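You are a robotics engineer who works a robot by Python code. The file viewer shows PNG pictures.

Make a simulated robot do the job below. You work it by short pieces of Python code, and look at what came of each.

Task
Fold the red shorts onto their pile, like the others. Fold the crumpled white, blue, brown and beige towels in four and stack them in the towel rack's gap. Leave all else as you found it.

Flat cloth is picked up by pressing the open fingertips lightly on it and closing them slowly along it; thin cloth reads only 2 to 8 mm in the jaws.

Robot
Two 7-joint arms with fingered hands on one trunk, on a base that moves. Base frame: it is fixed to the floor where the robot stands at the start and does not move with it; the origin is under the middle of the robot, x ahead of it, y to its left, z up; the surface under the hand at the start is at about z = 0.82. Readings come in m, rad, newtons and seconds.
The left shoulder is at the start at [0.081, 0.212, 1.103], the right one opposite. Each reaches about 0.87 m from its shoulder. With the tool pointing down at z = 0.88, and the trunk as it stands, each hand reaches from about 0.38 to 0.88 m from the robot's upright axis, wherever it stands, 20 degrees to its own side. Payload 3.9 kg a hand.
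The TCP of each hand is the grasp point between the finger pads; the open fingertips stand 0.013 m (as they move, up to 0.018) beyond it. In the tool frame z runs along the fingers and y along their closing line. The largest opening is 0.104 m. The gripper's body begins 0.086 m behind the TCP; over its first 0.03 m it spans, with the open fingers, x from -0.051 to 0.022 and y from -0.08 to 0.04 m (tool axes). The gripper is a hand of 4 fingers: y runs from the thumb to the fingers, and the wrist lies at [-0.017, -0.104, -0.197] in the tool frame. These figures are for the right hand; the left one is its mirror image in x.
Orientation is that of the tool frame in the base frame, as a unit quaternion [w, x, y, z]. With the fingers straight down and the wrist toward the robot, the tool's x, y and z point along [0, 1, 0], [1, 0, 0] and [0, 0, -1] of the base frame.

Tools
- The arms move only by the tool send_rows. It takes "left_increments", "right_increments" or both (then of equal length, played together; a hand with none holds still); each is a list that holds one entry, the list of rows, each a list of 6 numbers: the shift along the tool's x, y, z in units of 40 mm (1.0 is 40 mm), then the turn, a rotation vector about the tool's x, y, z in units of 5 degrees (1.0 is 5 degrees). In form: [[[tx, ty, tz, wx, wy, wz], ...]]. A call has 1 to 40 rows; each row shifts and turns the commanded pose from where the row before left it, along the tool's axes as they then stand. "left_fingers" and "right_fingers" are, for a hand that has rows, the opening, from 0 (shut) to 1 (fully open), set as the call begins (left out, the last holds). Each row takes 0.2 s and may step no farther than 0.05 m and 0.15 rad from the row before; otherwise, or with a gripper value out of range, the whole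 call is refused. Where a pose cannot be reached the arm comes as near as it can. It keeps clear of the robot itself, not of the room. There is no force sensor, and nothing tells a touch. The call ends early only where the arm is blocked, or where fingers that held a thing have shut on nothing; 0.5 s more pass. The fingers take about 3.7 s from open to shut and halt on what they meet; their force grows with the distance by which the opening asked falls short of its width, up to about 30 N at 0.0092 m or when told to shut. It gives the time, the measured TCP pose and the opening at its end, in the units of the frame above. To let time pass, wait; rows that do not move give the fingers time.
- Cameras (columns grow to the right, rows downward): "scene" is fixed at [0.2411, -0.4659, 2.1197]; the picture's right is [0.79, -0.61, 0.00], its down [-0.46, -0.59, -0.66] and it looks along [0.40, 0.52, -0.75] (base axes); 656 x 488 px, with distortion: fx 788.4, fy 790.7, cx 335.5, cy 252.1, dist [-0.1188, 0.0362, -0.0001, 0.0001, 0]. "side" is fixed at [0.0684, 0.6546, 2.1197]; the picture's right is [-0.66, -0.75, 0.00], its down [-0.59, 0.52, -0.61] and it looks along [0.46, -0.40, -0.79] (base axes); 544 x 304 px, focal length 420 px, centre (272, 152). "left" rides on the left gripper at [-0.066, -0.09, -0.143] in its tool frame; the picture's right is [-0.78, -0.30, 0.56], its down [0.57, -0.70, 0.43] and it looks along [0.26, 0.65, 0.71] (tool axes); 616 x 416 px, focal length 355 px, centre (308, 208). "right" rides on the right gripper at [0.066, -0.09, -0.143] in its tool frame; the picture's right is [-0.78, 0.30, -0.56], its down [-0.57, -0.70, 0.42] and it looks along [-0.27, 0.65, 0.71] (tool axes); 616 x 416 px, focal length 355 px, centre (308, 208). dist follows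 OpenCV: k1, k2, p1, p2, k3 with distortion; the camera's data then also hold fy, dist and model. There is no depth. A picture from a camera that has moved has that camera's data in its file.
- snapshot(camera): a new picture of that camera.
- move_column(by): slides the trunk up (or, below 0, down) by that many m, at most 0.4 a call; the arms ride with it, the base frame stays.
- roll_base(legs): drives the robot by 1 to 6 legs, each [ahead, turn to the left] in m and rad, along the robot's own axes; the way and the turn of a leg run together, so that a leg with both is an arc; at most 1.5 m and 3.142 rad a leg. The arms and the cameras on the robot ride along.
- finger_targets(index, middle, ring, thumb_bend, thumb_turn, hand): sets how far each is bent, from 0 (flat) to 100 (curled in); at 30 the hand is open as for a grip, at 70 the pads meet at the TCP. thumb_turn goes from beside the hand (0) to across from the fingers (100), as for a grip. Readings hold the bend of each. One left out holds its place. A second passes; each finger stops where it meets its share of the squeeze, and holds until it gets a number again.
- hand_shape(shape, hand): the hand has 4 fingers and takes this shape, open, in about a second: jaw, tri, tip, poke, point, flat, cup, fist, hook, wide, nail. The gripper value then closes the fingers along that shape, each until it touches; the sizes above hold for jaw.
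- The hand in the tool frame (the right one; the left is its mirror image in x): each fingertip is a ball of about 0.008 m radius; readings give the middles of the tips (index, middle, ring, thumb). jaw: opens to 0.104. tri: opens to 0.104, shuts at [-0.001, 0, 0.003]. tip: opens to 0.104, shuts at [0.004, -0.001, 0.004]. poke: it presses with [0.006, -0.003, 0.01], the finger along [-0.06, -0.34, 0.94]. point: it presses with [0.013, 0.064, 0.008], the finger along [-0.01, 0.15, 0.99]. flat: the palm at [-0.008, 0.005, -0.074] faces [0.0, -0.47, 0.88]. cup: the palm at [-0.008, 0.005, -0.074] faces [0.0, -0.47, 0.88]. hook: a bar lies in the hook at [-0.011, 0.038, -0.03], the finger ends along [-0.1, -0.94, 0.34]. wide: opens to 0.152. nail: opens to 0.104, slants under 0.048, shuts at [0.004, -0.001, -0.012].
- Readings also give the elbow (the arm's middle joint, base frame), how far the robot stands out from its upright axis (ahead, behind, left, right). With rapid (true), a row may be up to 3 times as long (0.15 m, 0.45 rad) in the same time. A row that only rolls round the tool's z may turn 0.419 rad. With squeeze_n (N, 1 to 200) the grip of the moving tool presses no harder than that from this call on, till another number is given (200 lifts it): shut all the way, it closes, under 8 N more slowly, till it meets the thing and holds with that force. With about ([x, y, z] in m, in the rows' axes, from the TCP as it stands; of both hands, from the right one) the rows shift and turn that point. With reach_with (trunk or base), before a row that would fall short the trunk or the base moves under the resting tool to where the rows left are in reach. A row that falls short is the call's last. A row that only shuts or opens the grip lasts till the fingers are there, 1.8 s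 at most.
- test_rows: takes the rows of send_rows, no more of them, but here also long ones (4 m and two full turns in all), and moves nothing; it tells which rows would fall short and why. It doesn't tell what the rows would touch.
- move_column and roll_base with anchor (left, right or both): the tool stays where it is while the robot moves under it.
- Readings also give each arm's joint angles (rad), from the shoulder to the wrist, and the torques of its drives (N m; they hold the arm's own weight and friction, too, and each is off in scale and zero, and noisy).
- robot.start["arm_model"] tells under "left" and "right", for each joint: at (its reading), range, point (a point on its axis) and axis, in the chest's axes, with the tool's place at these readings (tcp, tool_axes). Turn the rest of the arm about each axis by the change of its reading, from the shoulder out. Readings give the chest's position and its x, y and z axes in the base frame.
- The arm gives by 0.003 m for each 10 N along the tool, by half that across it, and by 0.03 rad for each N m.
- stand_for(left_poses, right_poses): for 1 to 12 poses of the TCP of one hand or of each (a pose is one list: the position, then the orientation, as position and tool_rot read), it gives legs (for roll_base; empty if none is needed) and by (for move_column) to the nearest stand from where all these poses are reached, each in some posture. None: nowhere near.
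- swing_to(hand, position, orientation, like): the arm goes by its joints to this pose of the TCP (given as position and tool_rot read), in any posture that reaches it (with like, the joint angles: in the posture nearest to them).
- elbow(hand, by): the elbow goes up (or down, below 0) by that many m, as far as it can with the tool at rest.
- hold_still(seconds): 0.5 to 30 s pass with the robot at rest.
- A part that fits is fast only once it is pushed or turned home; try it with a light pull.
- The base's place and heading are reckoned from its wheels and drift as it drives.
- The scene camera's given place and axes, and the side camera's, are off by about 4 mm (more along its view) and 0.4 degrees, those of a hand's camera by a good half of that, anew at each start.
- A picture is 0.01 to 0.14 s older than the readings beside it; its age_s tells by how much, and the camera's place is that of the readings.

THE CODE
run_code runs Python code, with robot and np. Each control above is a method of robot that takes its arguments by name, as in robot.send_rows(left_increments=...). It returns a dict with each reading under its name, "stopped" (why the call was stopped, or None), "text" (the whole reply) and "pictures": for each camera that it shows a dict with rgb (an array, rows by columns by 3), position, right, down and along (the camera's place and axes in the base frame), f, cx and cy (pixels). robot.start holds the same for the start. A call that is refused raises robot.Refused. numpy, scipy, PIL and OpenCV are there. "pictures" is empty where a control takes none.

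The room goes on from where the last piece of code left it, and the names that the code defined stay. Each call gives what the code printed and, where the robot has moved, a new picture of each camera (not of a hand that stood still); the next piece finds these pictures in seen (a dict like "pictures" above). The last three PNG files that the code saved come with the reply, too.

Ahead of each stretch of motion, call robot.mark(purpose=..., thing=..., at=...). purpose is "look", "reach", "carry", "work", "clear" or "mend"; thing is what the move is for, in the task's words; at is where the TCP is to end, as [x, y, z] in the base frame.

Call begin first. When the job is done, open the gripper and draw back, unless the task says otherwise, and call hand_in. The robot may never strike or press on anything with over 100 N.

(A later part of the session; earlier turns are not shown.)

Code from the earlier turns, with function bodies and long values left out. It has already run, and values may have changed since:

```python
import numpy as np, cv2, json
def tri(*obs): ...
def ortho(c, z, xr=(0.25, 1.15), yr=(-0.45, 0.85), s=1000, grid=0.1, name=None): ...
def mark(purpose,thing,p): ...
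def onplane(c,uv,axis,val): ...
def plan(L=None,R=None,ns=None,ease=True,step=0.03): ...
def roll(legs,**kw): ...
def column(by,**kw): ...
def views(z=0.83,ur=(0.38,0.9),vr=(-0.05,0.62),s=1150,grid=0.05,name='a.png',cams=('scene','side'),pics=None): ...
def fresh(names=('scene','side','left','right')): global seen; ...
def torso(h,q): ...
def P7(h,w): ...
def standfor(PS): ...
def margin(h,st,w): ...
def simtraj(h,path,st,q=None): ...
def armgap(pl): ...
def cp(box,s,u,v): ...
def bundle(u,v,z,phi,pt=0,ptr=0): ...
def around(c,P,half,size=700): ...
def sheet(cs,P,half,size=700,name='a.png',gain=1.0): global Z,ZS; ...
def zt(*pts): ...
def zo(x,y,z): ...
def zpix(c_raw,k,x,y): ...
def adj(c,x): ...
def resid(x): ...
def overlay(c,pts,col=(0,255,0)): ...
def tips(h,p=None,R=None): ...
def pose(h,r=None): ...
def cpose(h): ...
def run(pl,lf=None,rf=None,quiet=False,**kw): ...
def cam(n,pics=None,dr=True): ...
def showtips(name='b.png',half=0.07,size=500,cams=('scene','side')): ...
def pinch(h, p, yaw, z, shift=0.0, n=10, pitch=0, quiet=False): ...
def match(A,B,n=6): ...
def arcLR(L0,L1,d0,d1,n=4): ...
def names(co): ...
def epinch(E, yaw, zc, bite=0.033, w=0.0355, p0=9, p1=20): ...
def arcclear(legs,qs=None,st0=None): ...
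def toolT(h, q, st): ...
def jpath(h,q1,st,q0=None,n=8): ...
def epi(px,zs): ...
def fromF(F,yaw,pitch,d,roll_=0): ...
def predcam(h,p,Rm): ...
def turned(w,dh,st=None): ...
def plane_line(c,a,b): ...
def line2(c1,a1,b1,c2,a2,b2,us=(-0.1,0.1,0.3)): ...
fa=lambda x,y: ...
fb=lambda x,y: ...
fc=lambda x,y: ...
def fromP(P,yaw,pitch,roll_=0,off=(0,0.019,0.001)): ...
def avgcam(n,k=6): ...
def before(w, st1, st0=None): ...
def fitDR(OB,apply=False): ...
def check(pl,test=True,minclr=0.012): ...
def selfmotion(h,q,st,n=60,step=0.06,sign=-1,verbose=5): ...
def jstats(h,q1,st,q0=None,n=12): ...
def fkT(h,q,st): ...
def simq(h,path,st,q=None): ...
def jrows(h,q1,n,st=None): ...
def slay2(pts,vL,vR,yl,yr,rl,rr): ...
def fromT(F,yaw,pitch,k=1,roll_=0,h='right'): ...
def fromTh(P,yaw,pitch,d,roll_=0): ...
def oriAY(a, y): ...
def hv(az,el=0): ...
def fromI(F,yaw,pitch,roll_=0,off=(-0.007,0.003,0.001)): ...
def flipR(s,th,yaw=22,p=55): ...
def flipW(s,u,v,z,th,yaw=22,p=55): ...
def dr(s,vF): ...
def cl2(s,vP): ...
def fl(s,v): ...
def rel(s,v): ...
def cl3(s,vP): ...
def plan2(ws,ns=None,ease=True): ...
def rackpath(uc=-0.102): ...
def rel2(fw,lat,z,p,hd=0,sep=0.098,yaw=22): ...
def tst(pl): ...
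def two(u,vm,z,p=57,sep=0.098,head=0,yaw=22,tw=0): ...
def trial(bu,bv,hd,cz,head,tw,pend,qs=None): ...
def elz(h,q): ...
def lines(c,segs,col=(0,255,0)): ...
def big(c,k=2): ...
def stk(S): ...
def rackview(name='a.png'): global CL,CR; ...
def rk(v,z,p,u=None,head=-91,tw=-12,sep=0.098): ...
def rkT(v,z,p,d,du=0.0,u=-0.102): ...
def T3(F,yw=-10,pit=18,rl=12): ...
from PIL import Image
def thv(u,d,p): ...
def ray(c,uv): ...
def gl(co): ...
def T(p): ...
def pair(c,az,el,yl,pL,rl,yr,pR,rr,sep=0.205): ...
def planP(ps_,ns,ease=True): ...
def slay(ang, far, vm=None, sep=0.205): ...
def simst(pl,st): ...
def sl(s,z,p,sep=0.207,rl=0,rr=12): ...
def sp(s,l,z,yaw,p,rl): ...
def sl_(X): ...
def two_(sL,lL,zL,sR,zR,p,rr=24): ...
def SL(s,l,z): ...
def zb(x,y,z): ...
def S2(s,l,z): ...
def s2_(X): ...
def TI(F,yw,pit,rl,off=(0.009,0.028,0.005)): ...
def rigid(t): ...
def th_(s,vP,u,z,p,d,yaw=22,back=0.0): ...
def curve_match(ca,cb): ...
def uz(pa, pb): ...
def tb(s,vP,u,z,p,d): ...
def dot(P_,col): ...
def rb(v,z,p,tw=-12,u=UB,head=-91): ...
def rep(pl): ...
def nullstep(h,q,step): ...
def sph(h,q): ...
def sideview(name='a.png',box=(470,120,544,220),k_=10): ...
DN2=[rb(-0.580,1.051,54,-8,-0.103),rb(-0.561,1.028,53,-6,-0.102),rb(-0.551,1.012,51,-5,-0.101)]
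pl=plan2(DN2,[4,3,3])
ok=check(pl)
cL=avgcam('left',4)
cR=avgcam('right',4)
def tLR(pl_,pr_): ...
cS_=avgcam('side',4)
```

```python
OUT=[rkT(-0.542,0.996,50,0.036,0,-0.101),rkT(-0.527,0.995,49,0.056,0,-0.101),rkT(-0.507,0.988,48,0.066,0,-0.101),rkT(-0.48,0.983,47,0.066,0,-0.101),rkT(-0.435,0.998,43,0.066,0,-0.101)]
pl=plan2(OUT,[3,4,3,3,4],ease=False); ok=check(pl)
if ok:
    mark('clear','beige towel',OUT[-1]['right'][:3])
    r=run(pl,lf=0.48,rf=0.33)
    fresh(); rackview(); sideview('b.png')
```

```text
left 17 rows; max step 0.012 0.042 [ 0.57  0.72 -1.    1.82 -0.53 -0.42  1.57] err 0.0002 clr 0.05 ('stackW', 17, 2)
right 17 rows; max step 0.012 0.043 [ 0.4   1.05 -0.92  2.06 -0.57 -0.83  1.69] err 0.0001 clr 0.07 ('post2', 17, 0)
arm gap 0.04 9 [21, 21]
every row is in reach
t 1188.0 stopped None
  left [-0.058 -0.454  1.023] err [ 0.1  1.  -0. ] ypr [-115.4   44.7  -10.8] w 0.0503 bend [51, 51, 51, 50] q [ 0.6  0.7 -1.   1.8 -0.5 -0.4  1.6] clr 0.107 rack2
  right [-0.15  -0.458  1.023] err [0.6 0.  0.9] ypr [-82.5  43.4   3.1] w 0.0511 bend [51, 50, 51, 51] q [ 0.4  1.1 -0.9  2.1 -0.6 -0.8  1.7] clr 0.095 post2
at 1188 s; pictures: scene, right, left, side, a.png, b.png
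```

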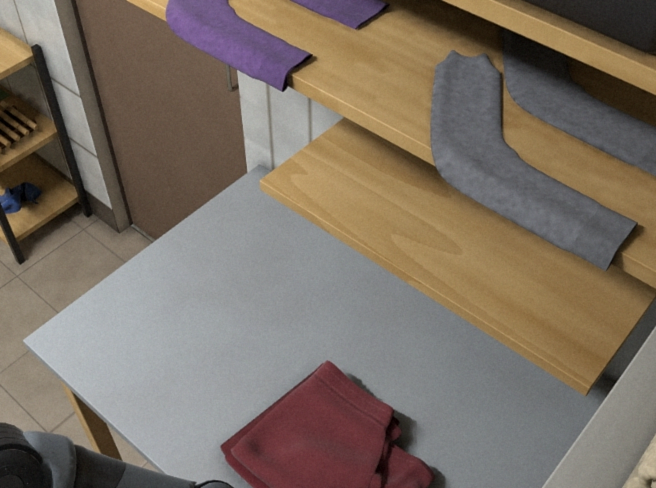

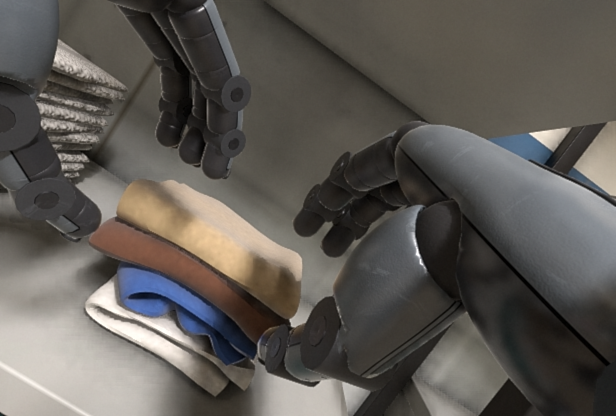

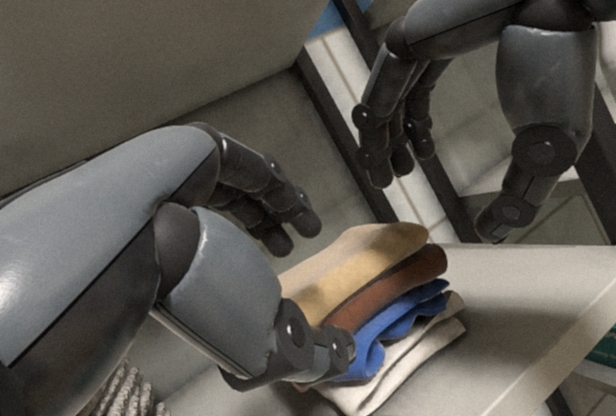

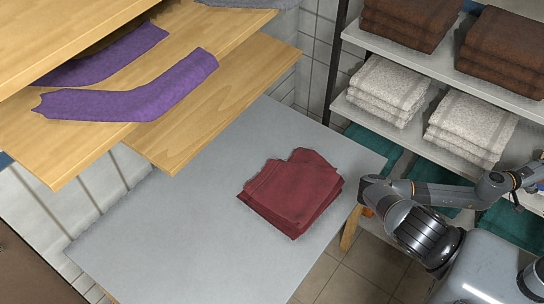

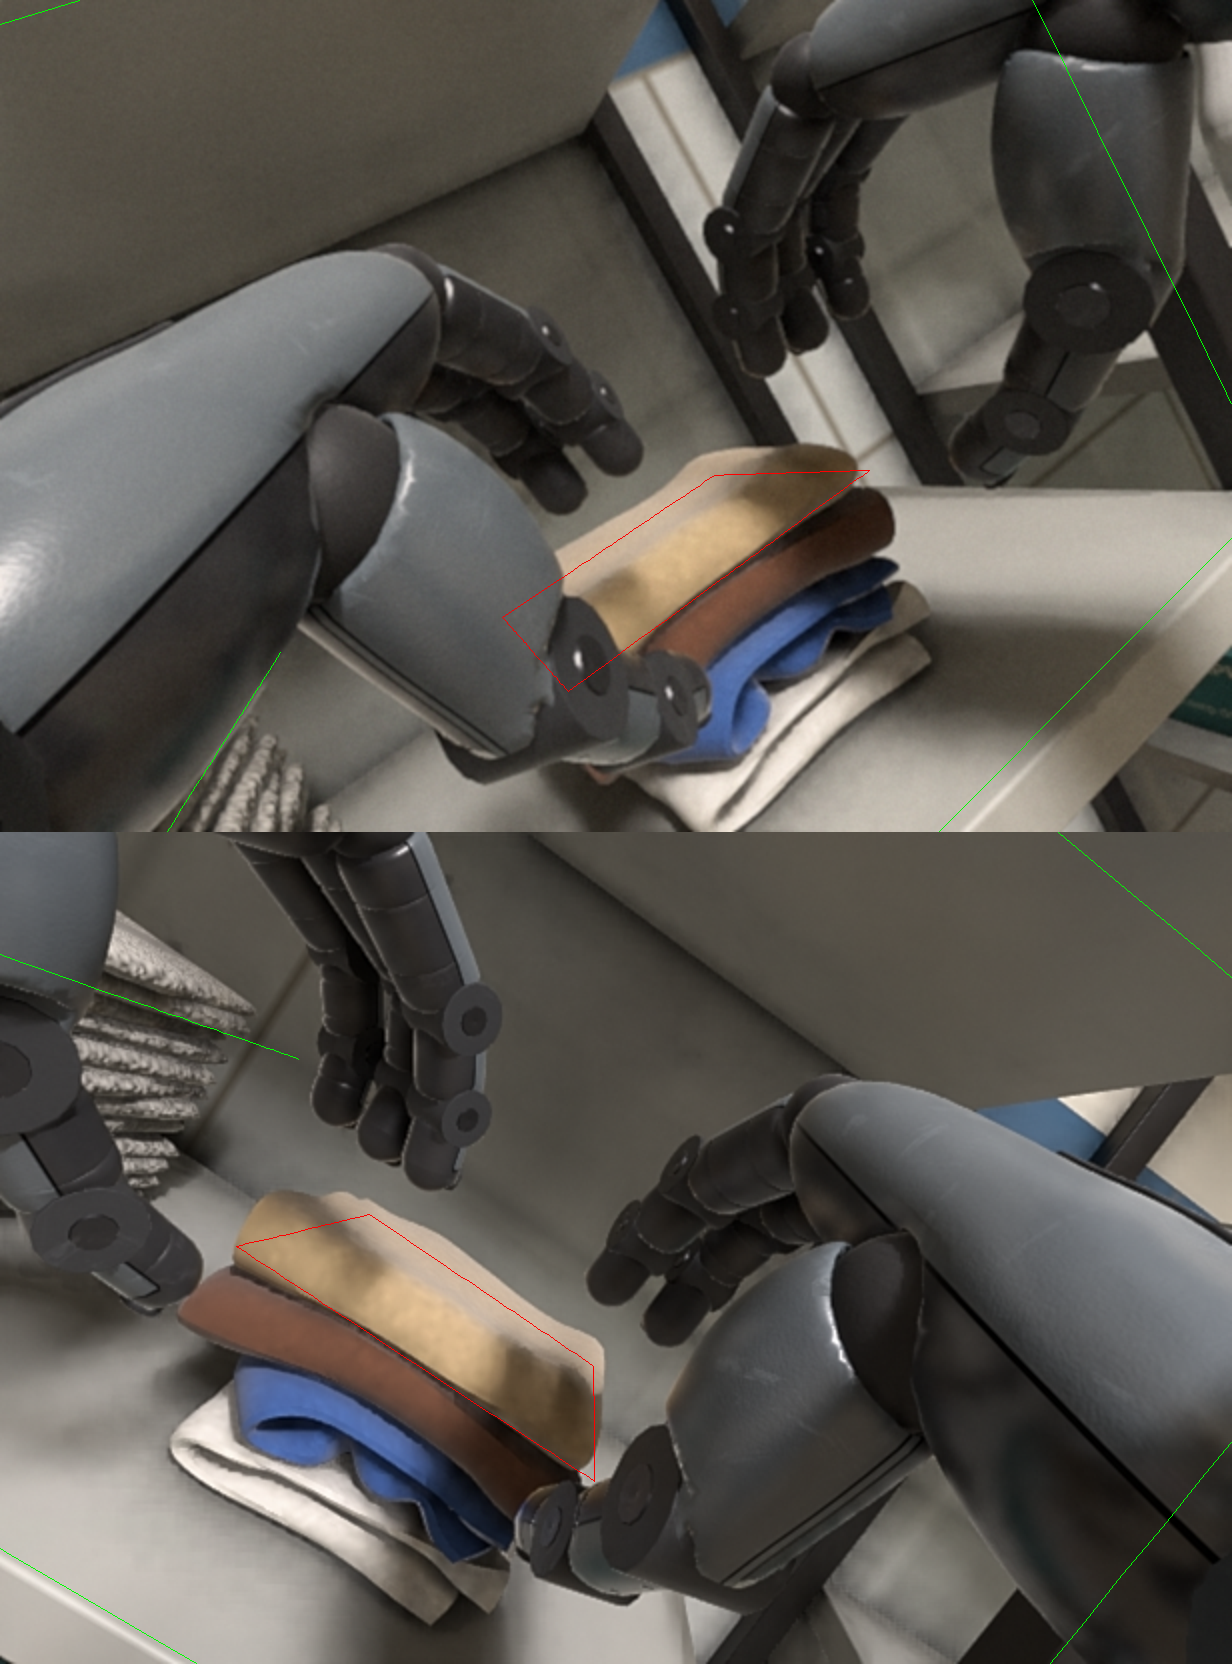

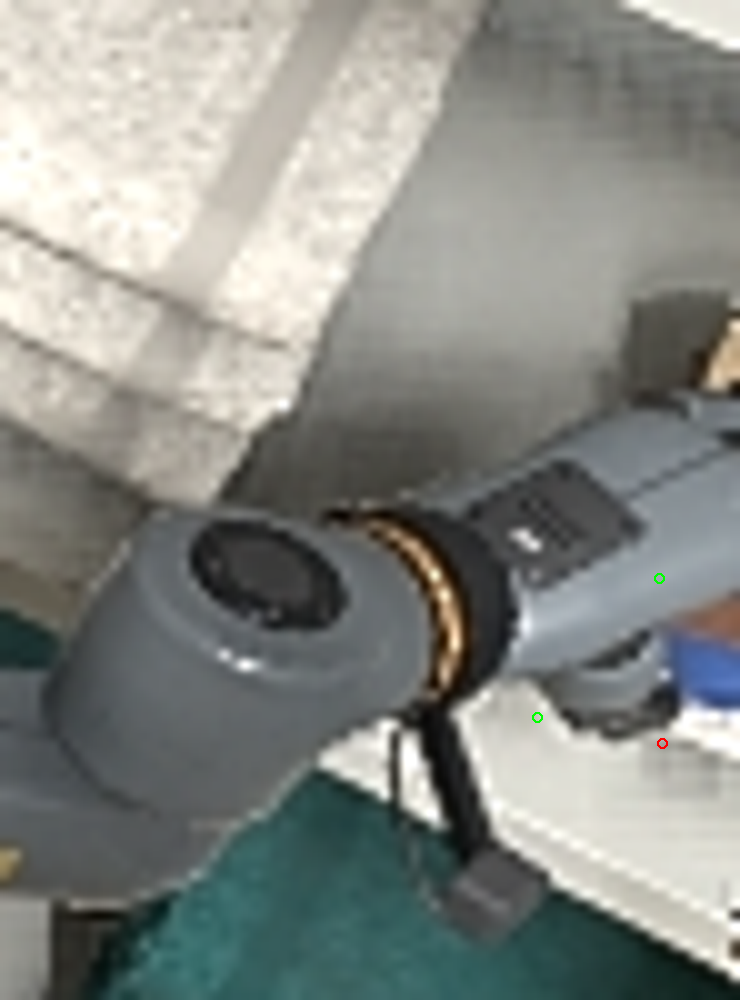

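```python
L1=(-0.035,-0.405,1.055,-108,35,-5); R1=(-0.158,-0.405,1.055,-84,35,2)
L2=(0.0,-0.365,1.10,-95,20,0); R2=(-0.175,-0.365,1.10,-85,20,0)
pl=plan(L=[L1,L2],R=[R1,R2],ns=[5,6]); ok=check(pl)
if ok:
    mark('clear','beige towel',R2[:3])
    r=run(pl)
    fresh()
    cs=[avgcam('right',5),avgcam('left',5)]
    sheet(cs,(-0.1,-0.59,0.96),0.13,800,'a.png',1.3); sideview('b.png')
```

```text
left 11 rows; max step 0.015 0.078 [ 0.9   0.82 -1.05  2.36  0.23 -1.6   1.37] err 0.0 clr 0.077 ('rack2', 19, 9)
right 11 rows; max step 0.014 0.055 [ 0.44  1.23 -0.62  2.48  0.33 -1.35  1.25] err 0.039 clr 0.068 ('rack2', 19, 10)
arm gap 0.016 6 [21, 21]
every row is in reach
ARMS TOO CLOSE
at 1188 s; pictures: scene, side
```

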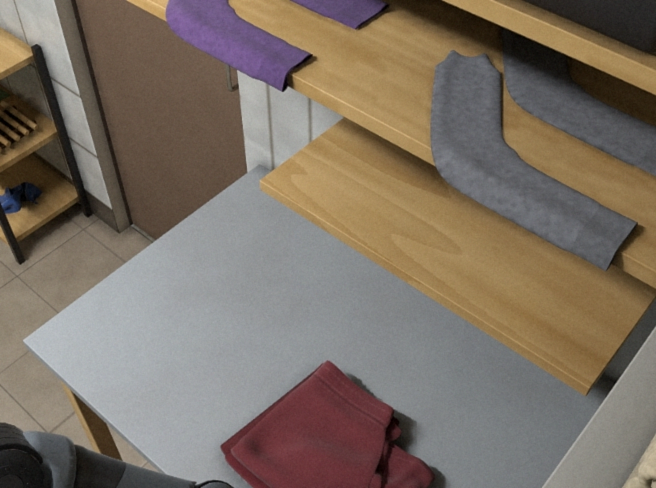

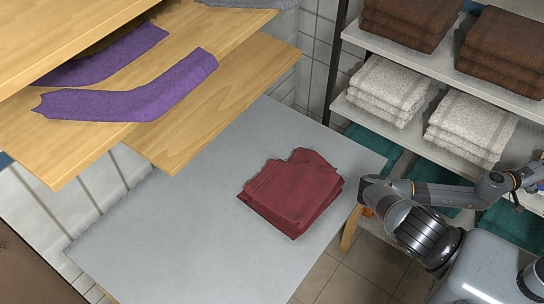

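```python
L1=(-0.02,-0.415,1.052,-112,37,-7); R1=(-0.168,-0.415,1.052,-82,37,2)
L2=(0.03,-0.38,1.09,-104,24,0); R2=(-0.19,-0.38,1.085,-82,24,0)
pl=plan(L=[L1,L2],R=[R1,R2],ns=[5,6]); ok=check(pl)
if ok:
    mark('clear','beige towel',R2[:3])
    r=run(pl)
    fresh()
    cs=[avgcam('right',5),avgcam('left',5)]
    sheet(cs,(-0.1,-0.59,0.96),0.13,800,'a.png',1.3); sideview('b.png')
```

```text
left 11 rows; max step 0.015 0.067 [ 0.88  1.11 -1.11  2.4   0.22 -1.21  1.37] err 0.0 clr 0.071 ('rack2', 19, 10)
right 11 rows; max step 0.013 0.048 [ 0.48  1.47 -0.78  2.48  0.21 -1.05  1.43] err 0.0194 clr 0.072 ('rack2', 19, 10)
arm gap 0.044 0 [21, 21]
every row is in reach
t 1191.3 stopped None
  left [ 0.029 -0.38   1.09 ] err [-0.7  0.   0.1] ypr [-104.4   23.9    0.2] w 0.0503 bend [51, 51, 51, 50] q [ 0.9  1.1 -1.1  2.4  0.2 -1.2  1.4] clr 0.064 rack2
  right [-0.189 -0.381  1.086] err [ 0.8 -0.5  1.3] ypr [-82.   24.3  -0. ] w 0.0511 bend [51, 50, 51, 51] q [ 0.4  1.3 -0.6  2.5  0.2 -1.1  1.3] clr 0.076 rack2
at 1191 s; pictures: scene, right, left, side, a.png, b.png
```

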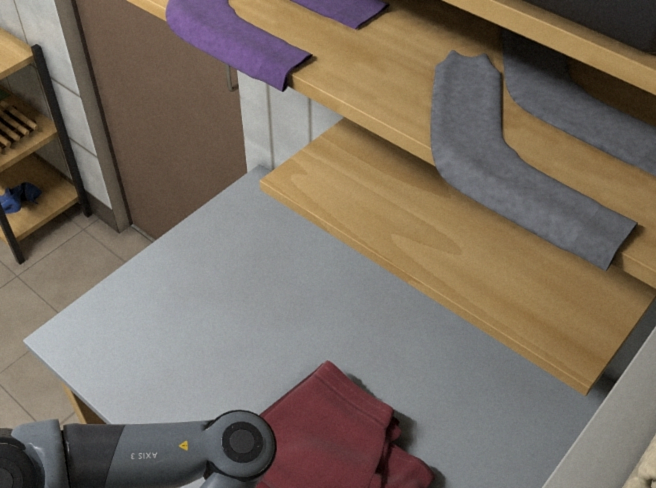

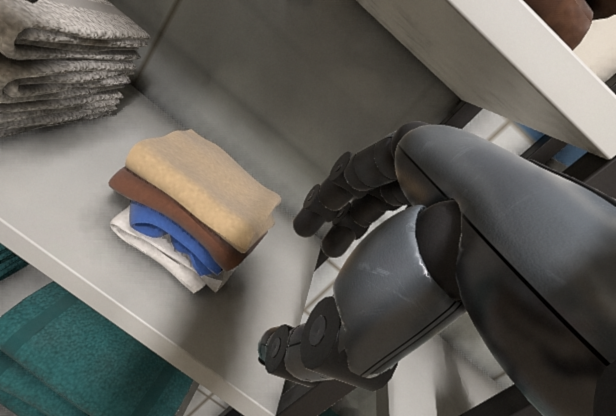

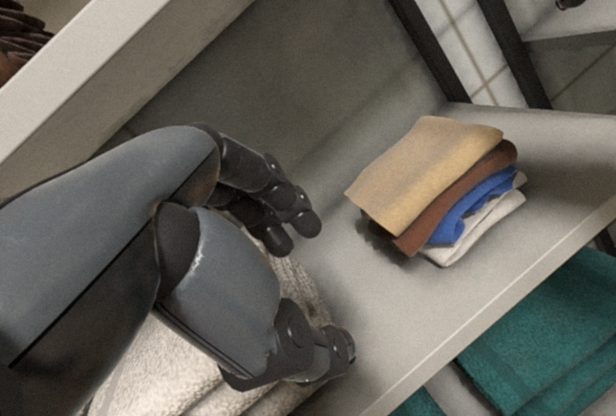

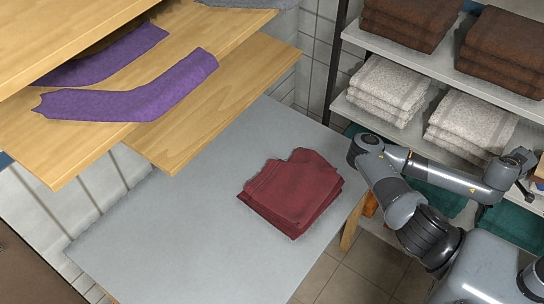

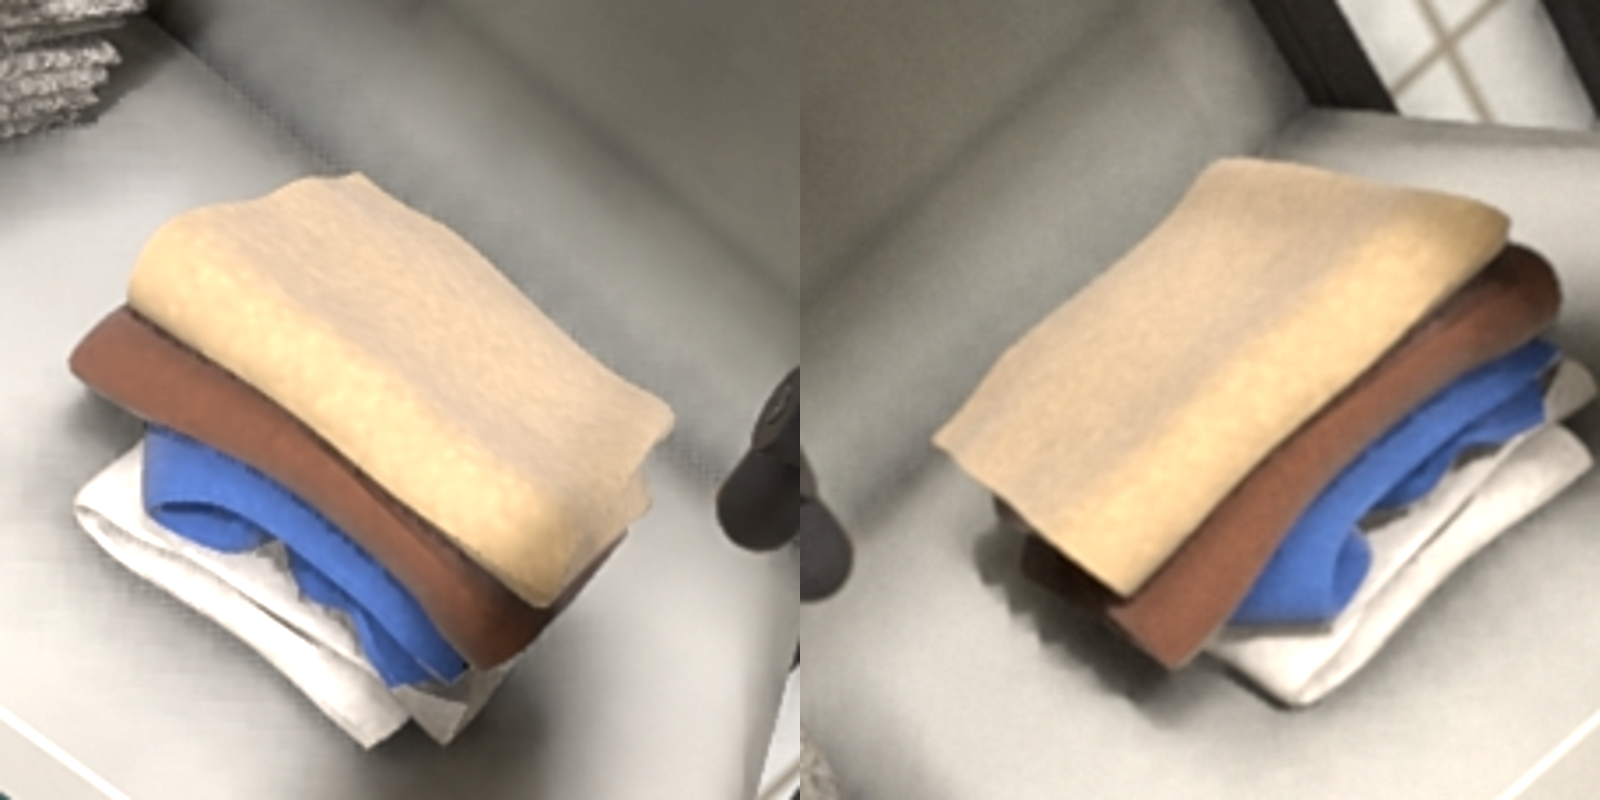

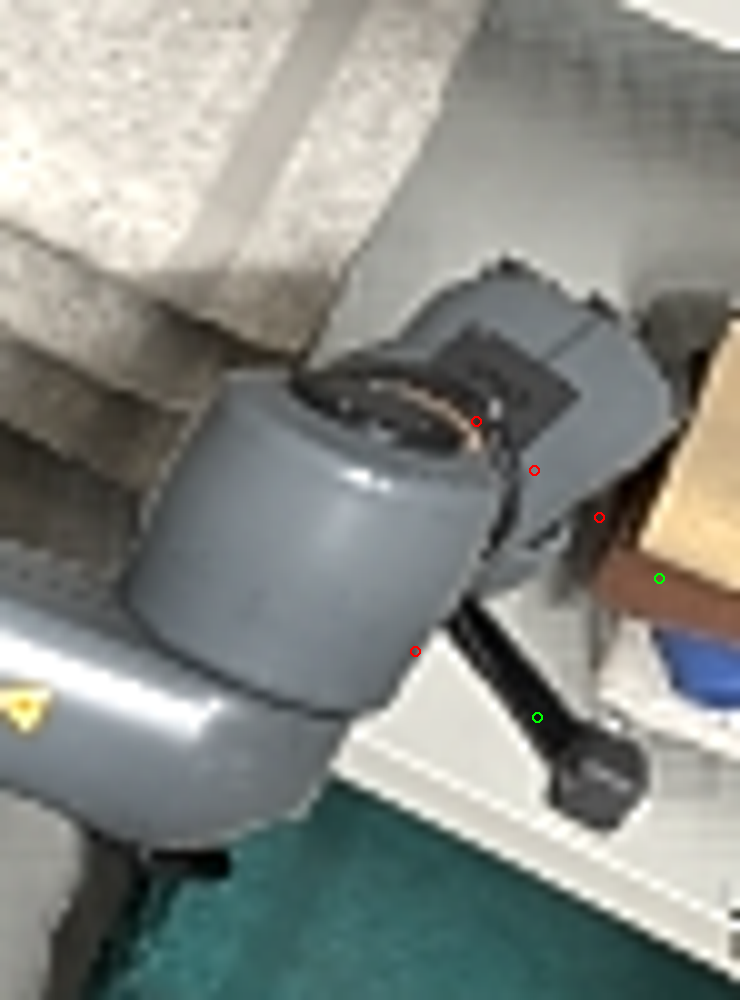

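```python
for nm,a1,a2 in [('farL',(358,172),(933,441)),('farR',(672,412),(1218,160)),('nearL',(128,298),(1127,597)),('nearR',(543,606),(1508,222))]:
    print(nm,zt(a1,a2))
r=robot.hold_still(seconds=3)
fresh()
S0=robot.start['pictures']
top=np.hstack([S0['scene']['rgb'],seen['scene']['rgb']])
bot=np.hstack([S0['side']['rgb'],seen['side']['rgb']])
bot=np.array(Image.fromarray(bot).resize((top.shape[1],int(bot.shape[0]*top.shape[1]/bot.shape[1])),Image.BICUBIC))
Image.fromarray(np.vstack([top,bot])).save('c.png')
cs=[avgcam('scene',5),avgcam('side',5)]
sheet(cs,(0.64,-0.09,0.86),0.22,750,'b.png',1.3)
cs=[avgcam('right',5),avgcam('left',5)]
sheet(cs,(-0.1,-0.59,0.96),0.13,600,'a.png',1.3)
```

```text
farL (array([-0.03 , -0.659,  0.983]), array([0.001, 0.001]))
farR (array([-0.172, -0.652,  0.992]), array([0.001, 0.001]))
nearL (array([-0.034, -0.527,  0.97 ]), array([0.001, 0.001]))
nearR (array([-0.171, -0.515,  0.985]), array([0.001, 0.001]))
at 1194 s; pictures: scene, side, c.png, b.png, a.png
```

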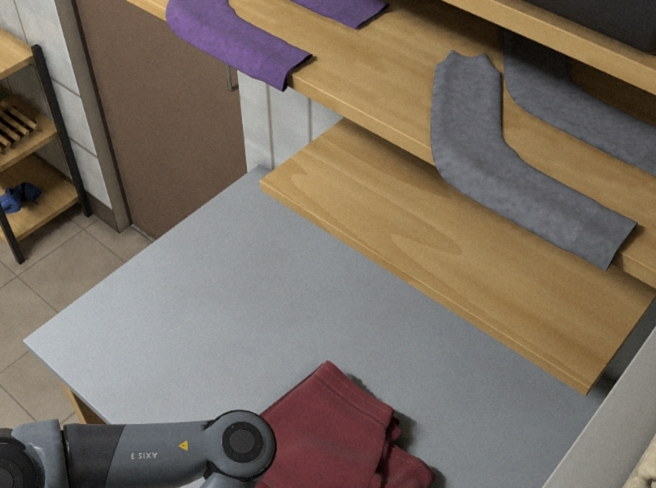

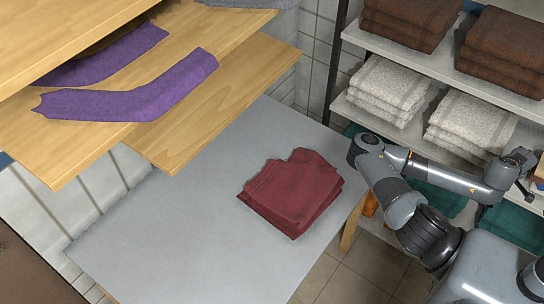

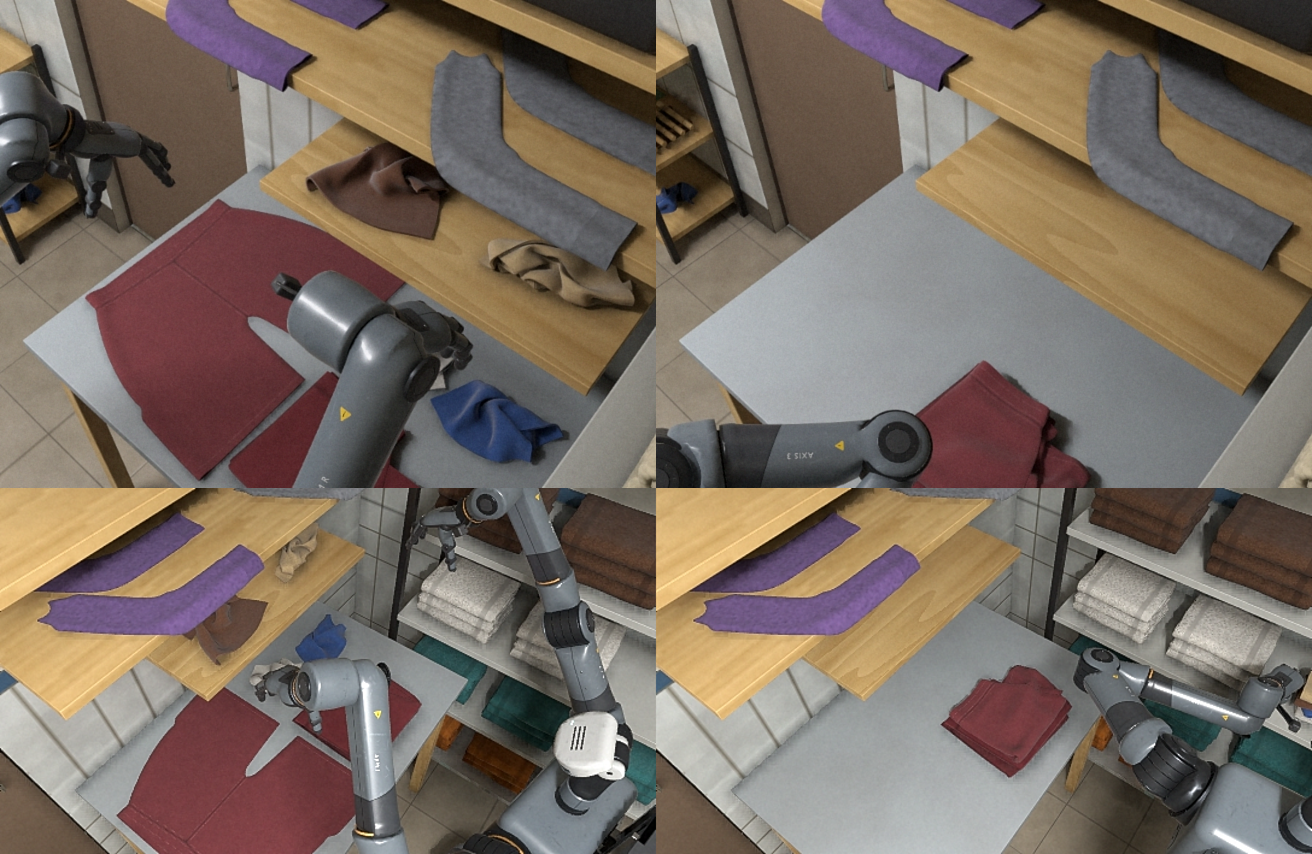

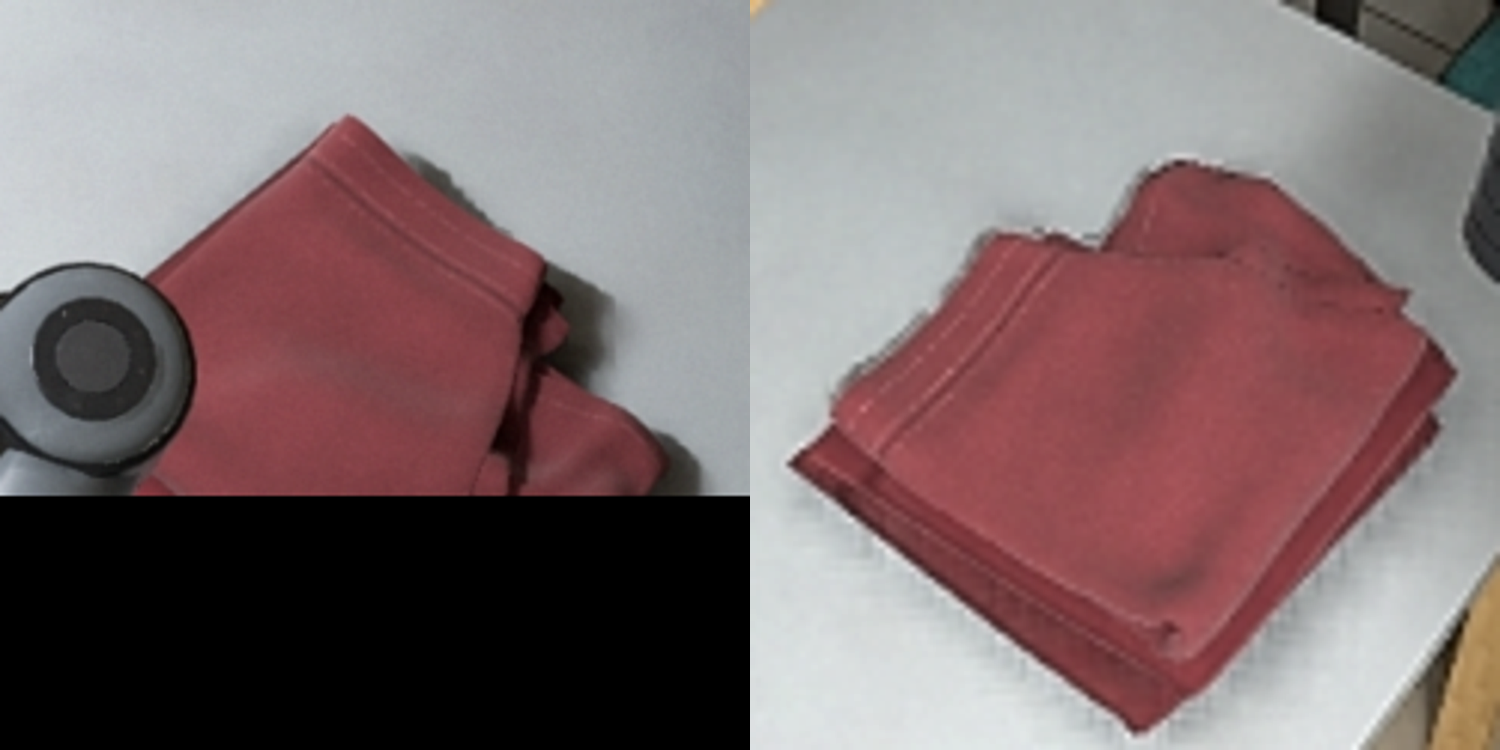

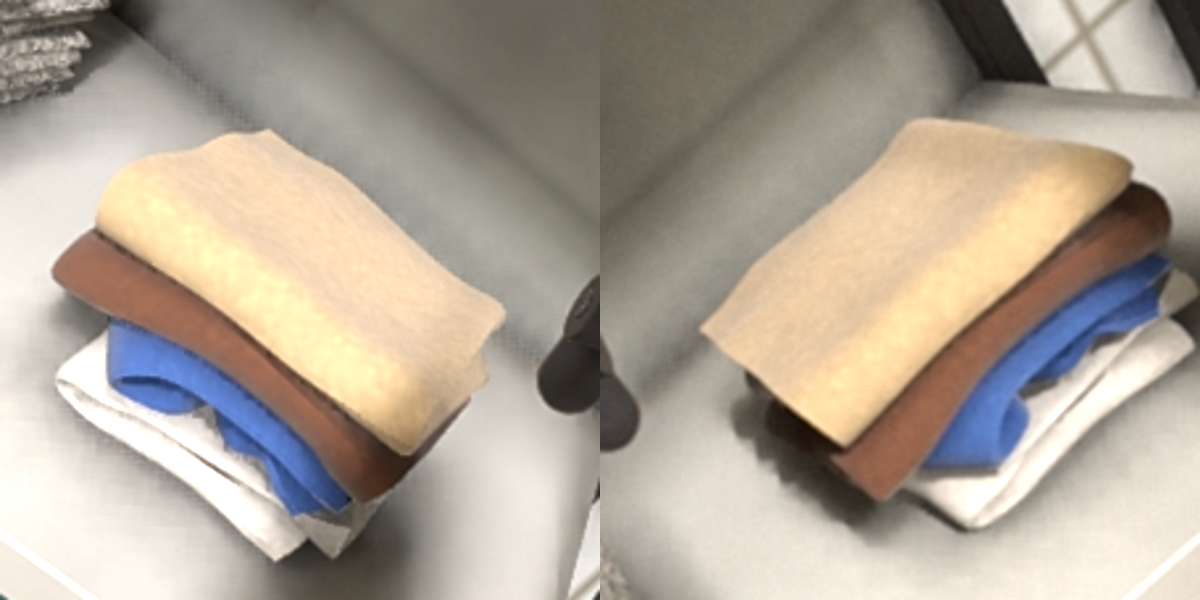

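```python
c0=cam('side',S0); c1=avgcam('side',6); d0=cam('scene',S0); d1=avgcam('scene',6)
ims=[]
for c_ in (c0,c1,d0,d1):
    o_=ortho(c_,0.85,xr=(0.42,0.88),yr=(-0.36,0.16),s=1300,grid=0.1)
    ims.append(np.array(o_))
Image.fromarray(np.vstack([np.hstack(ims[:2]),np.hstack(ims[2:])])).save('a.png')
```

```text
at 1194 s; pictures: a.png
```

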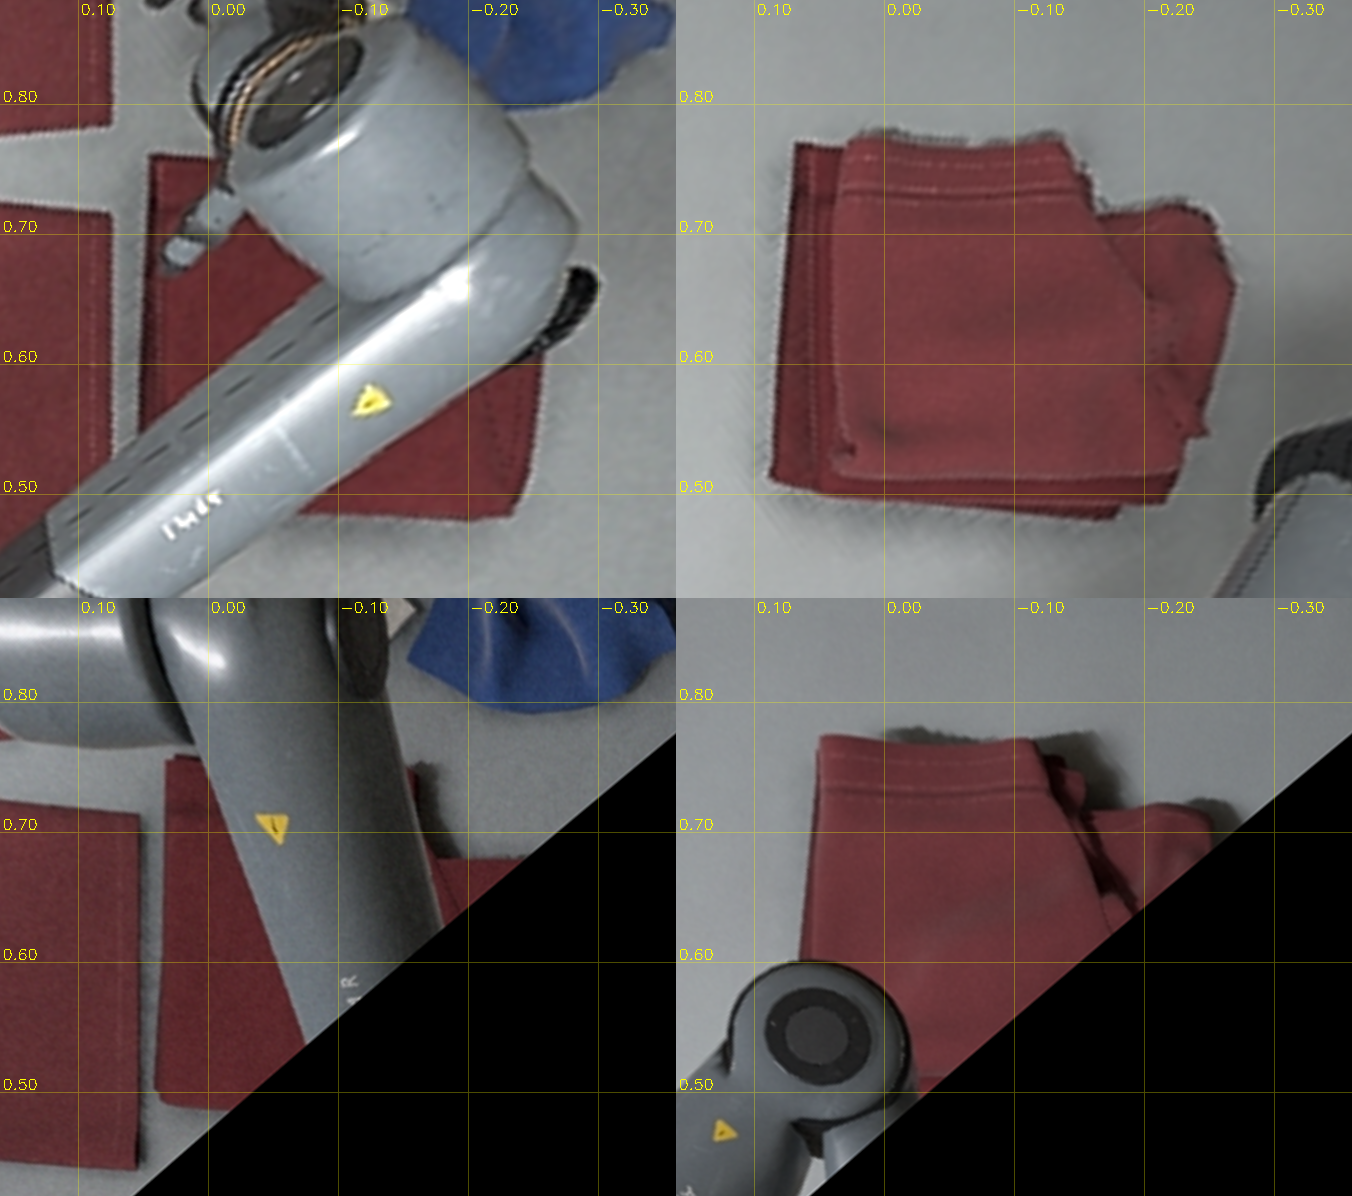

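Request:
hand_in()

```text
Handed in.
```

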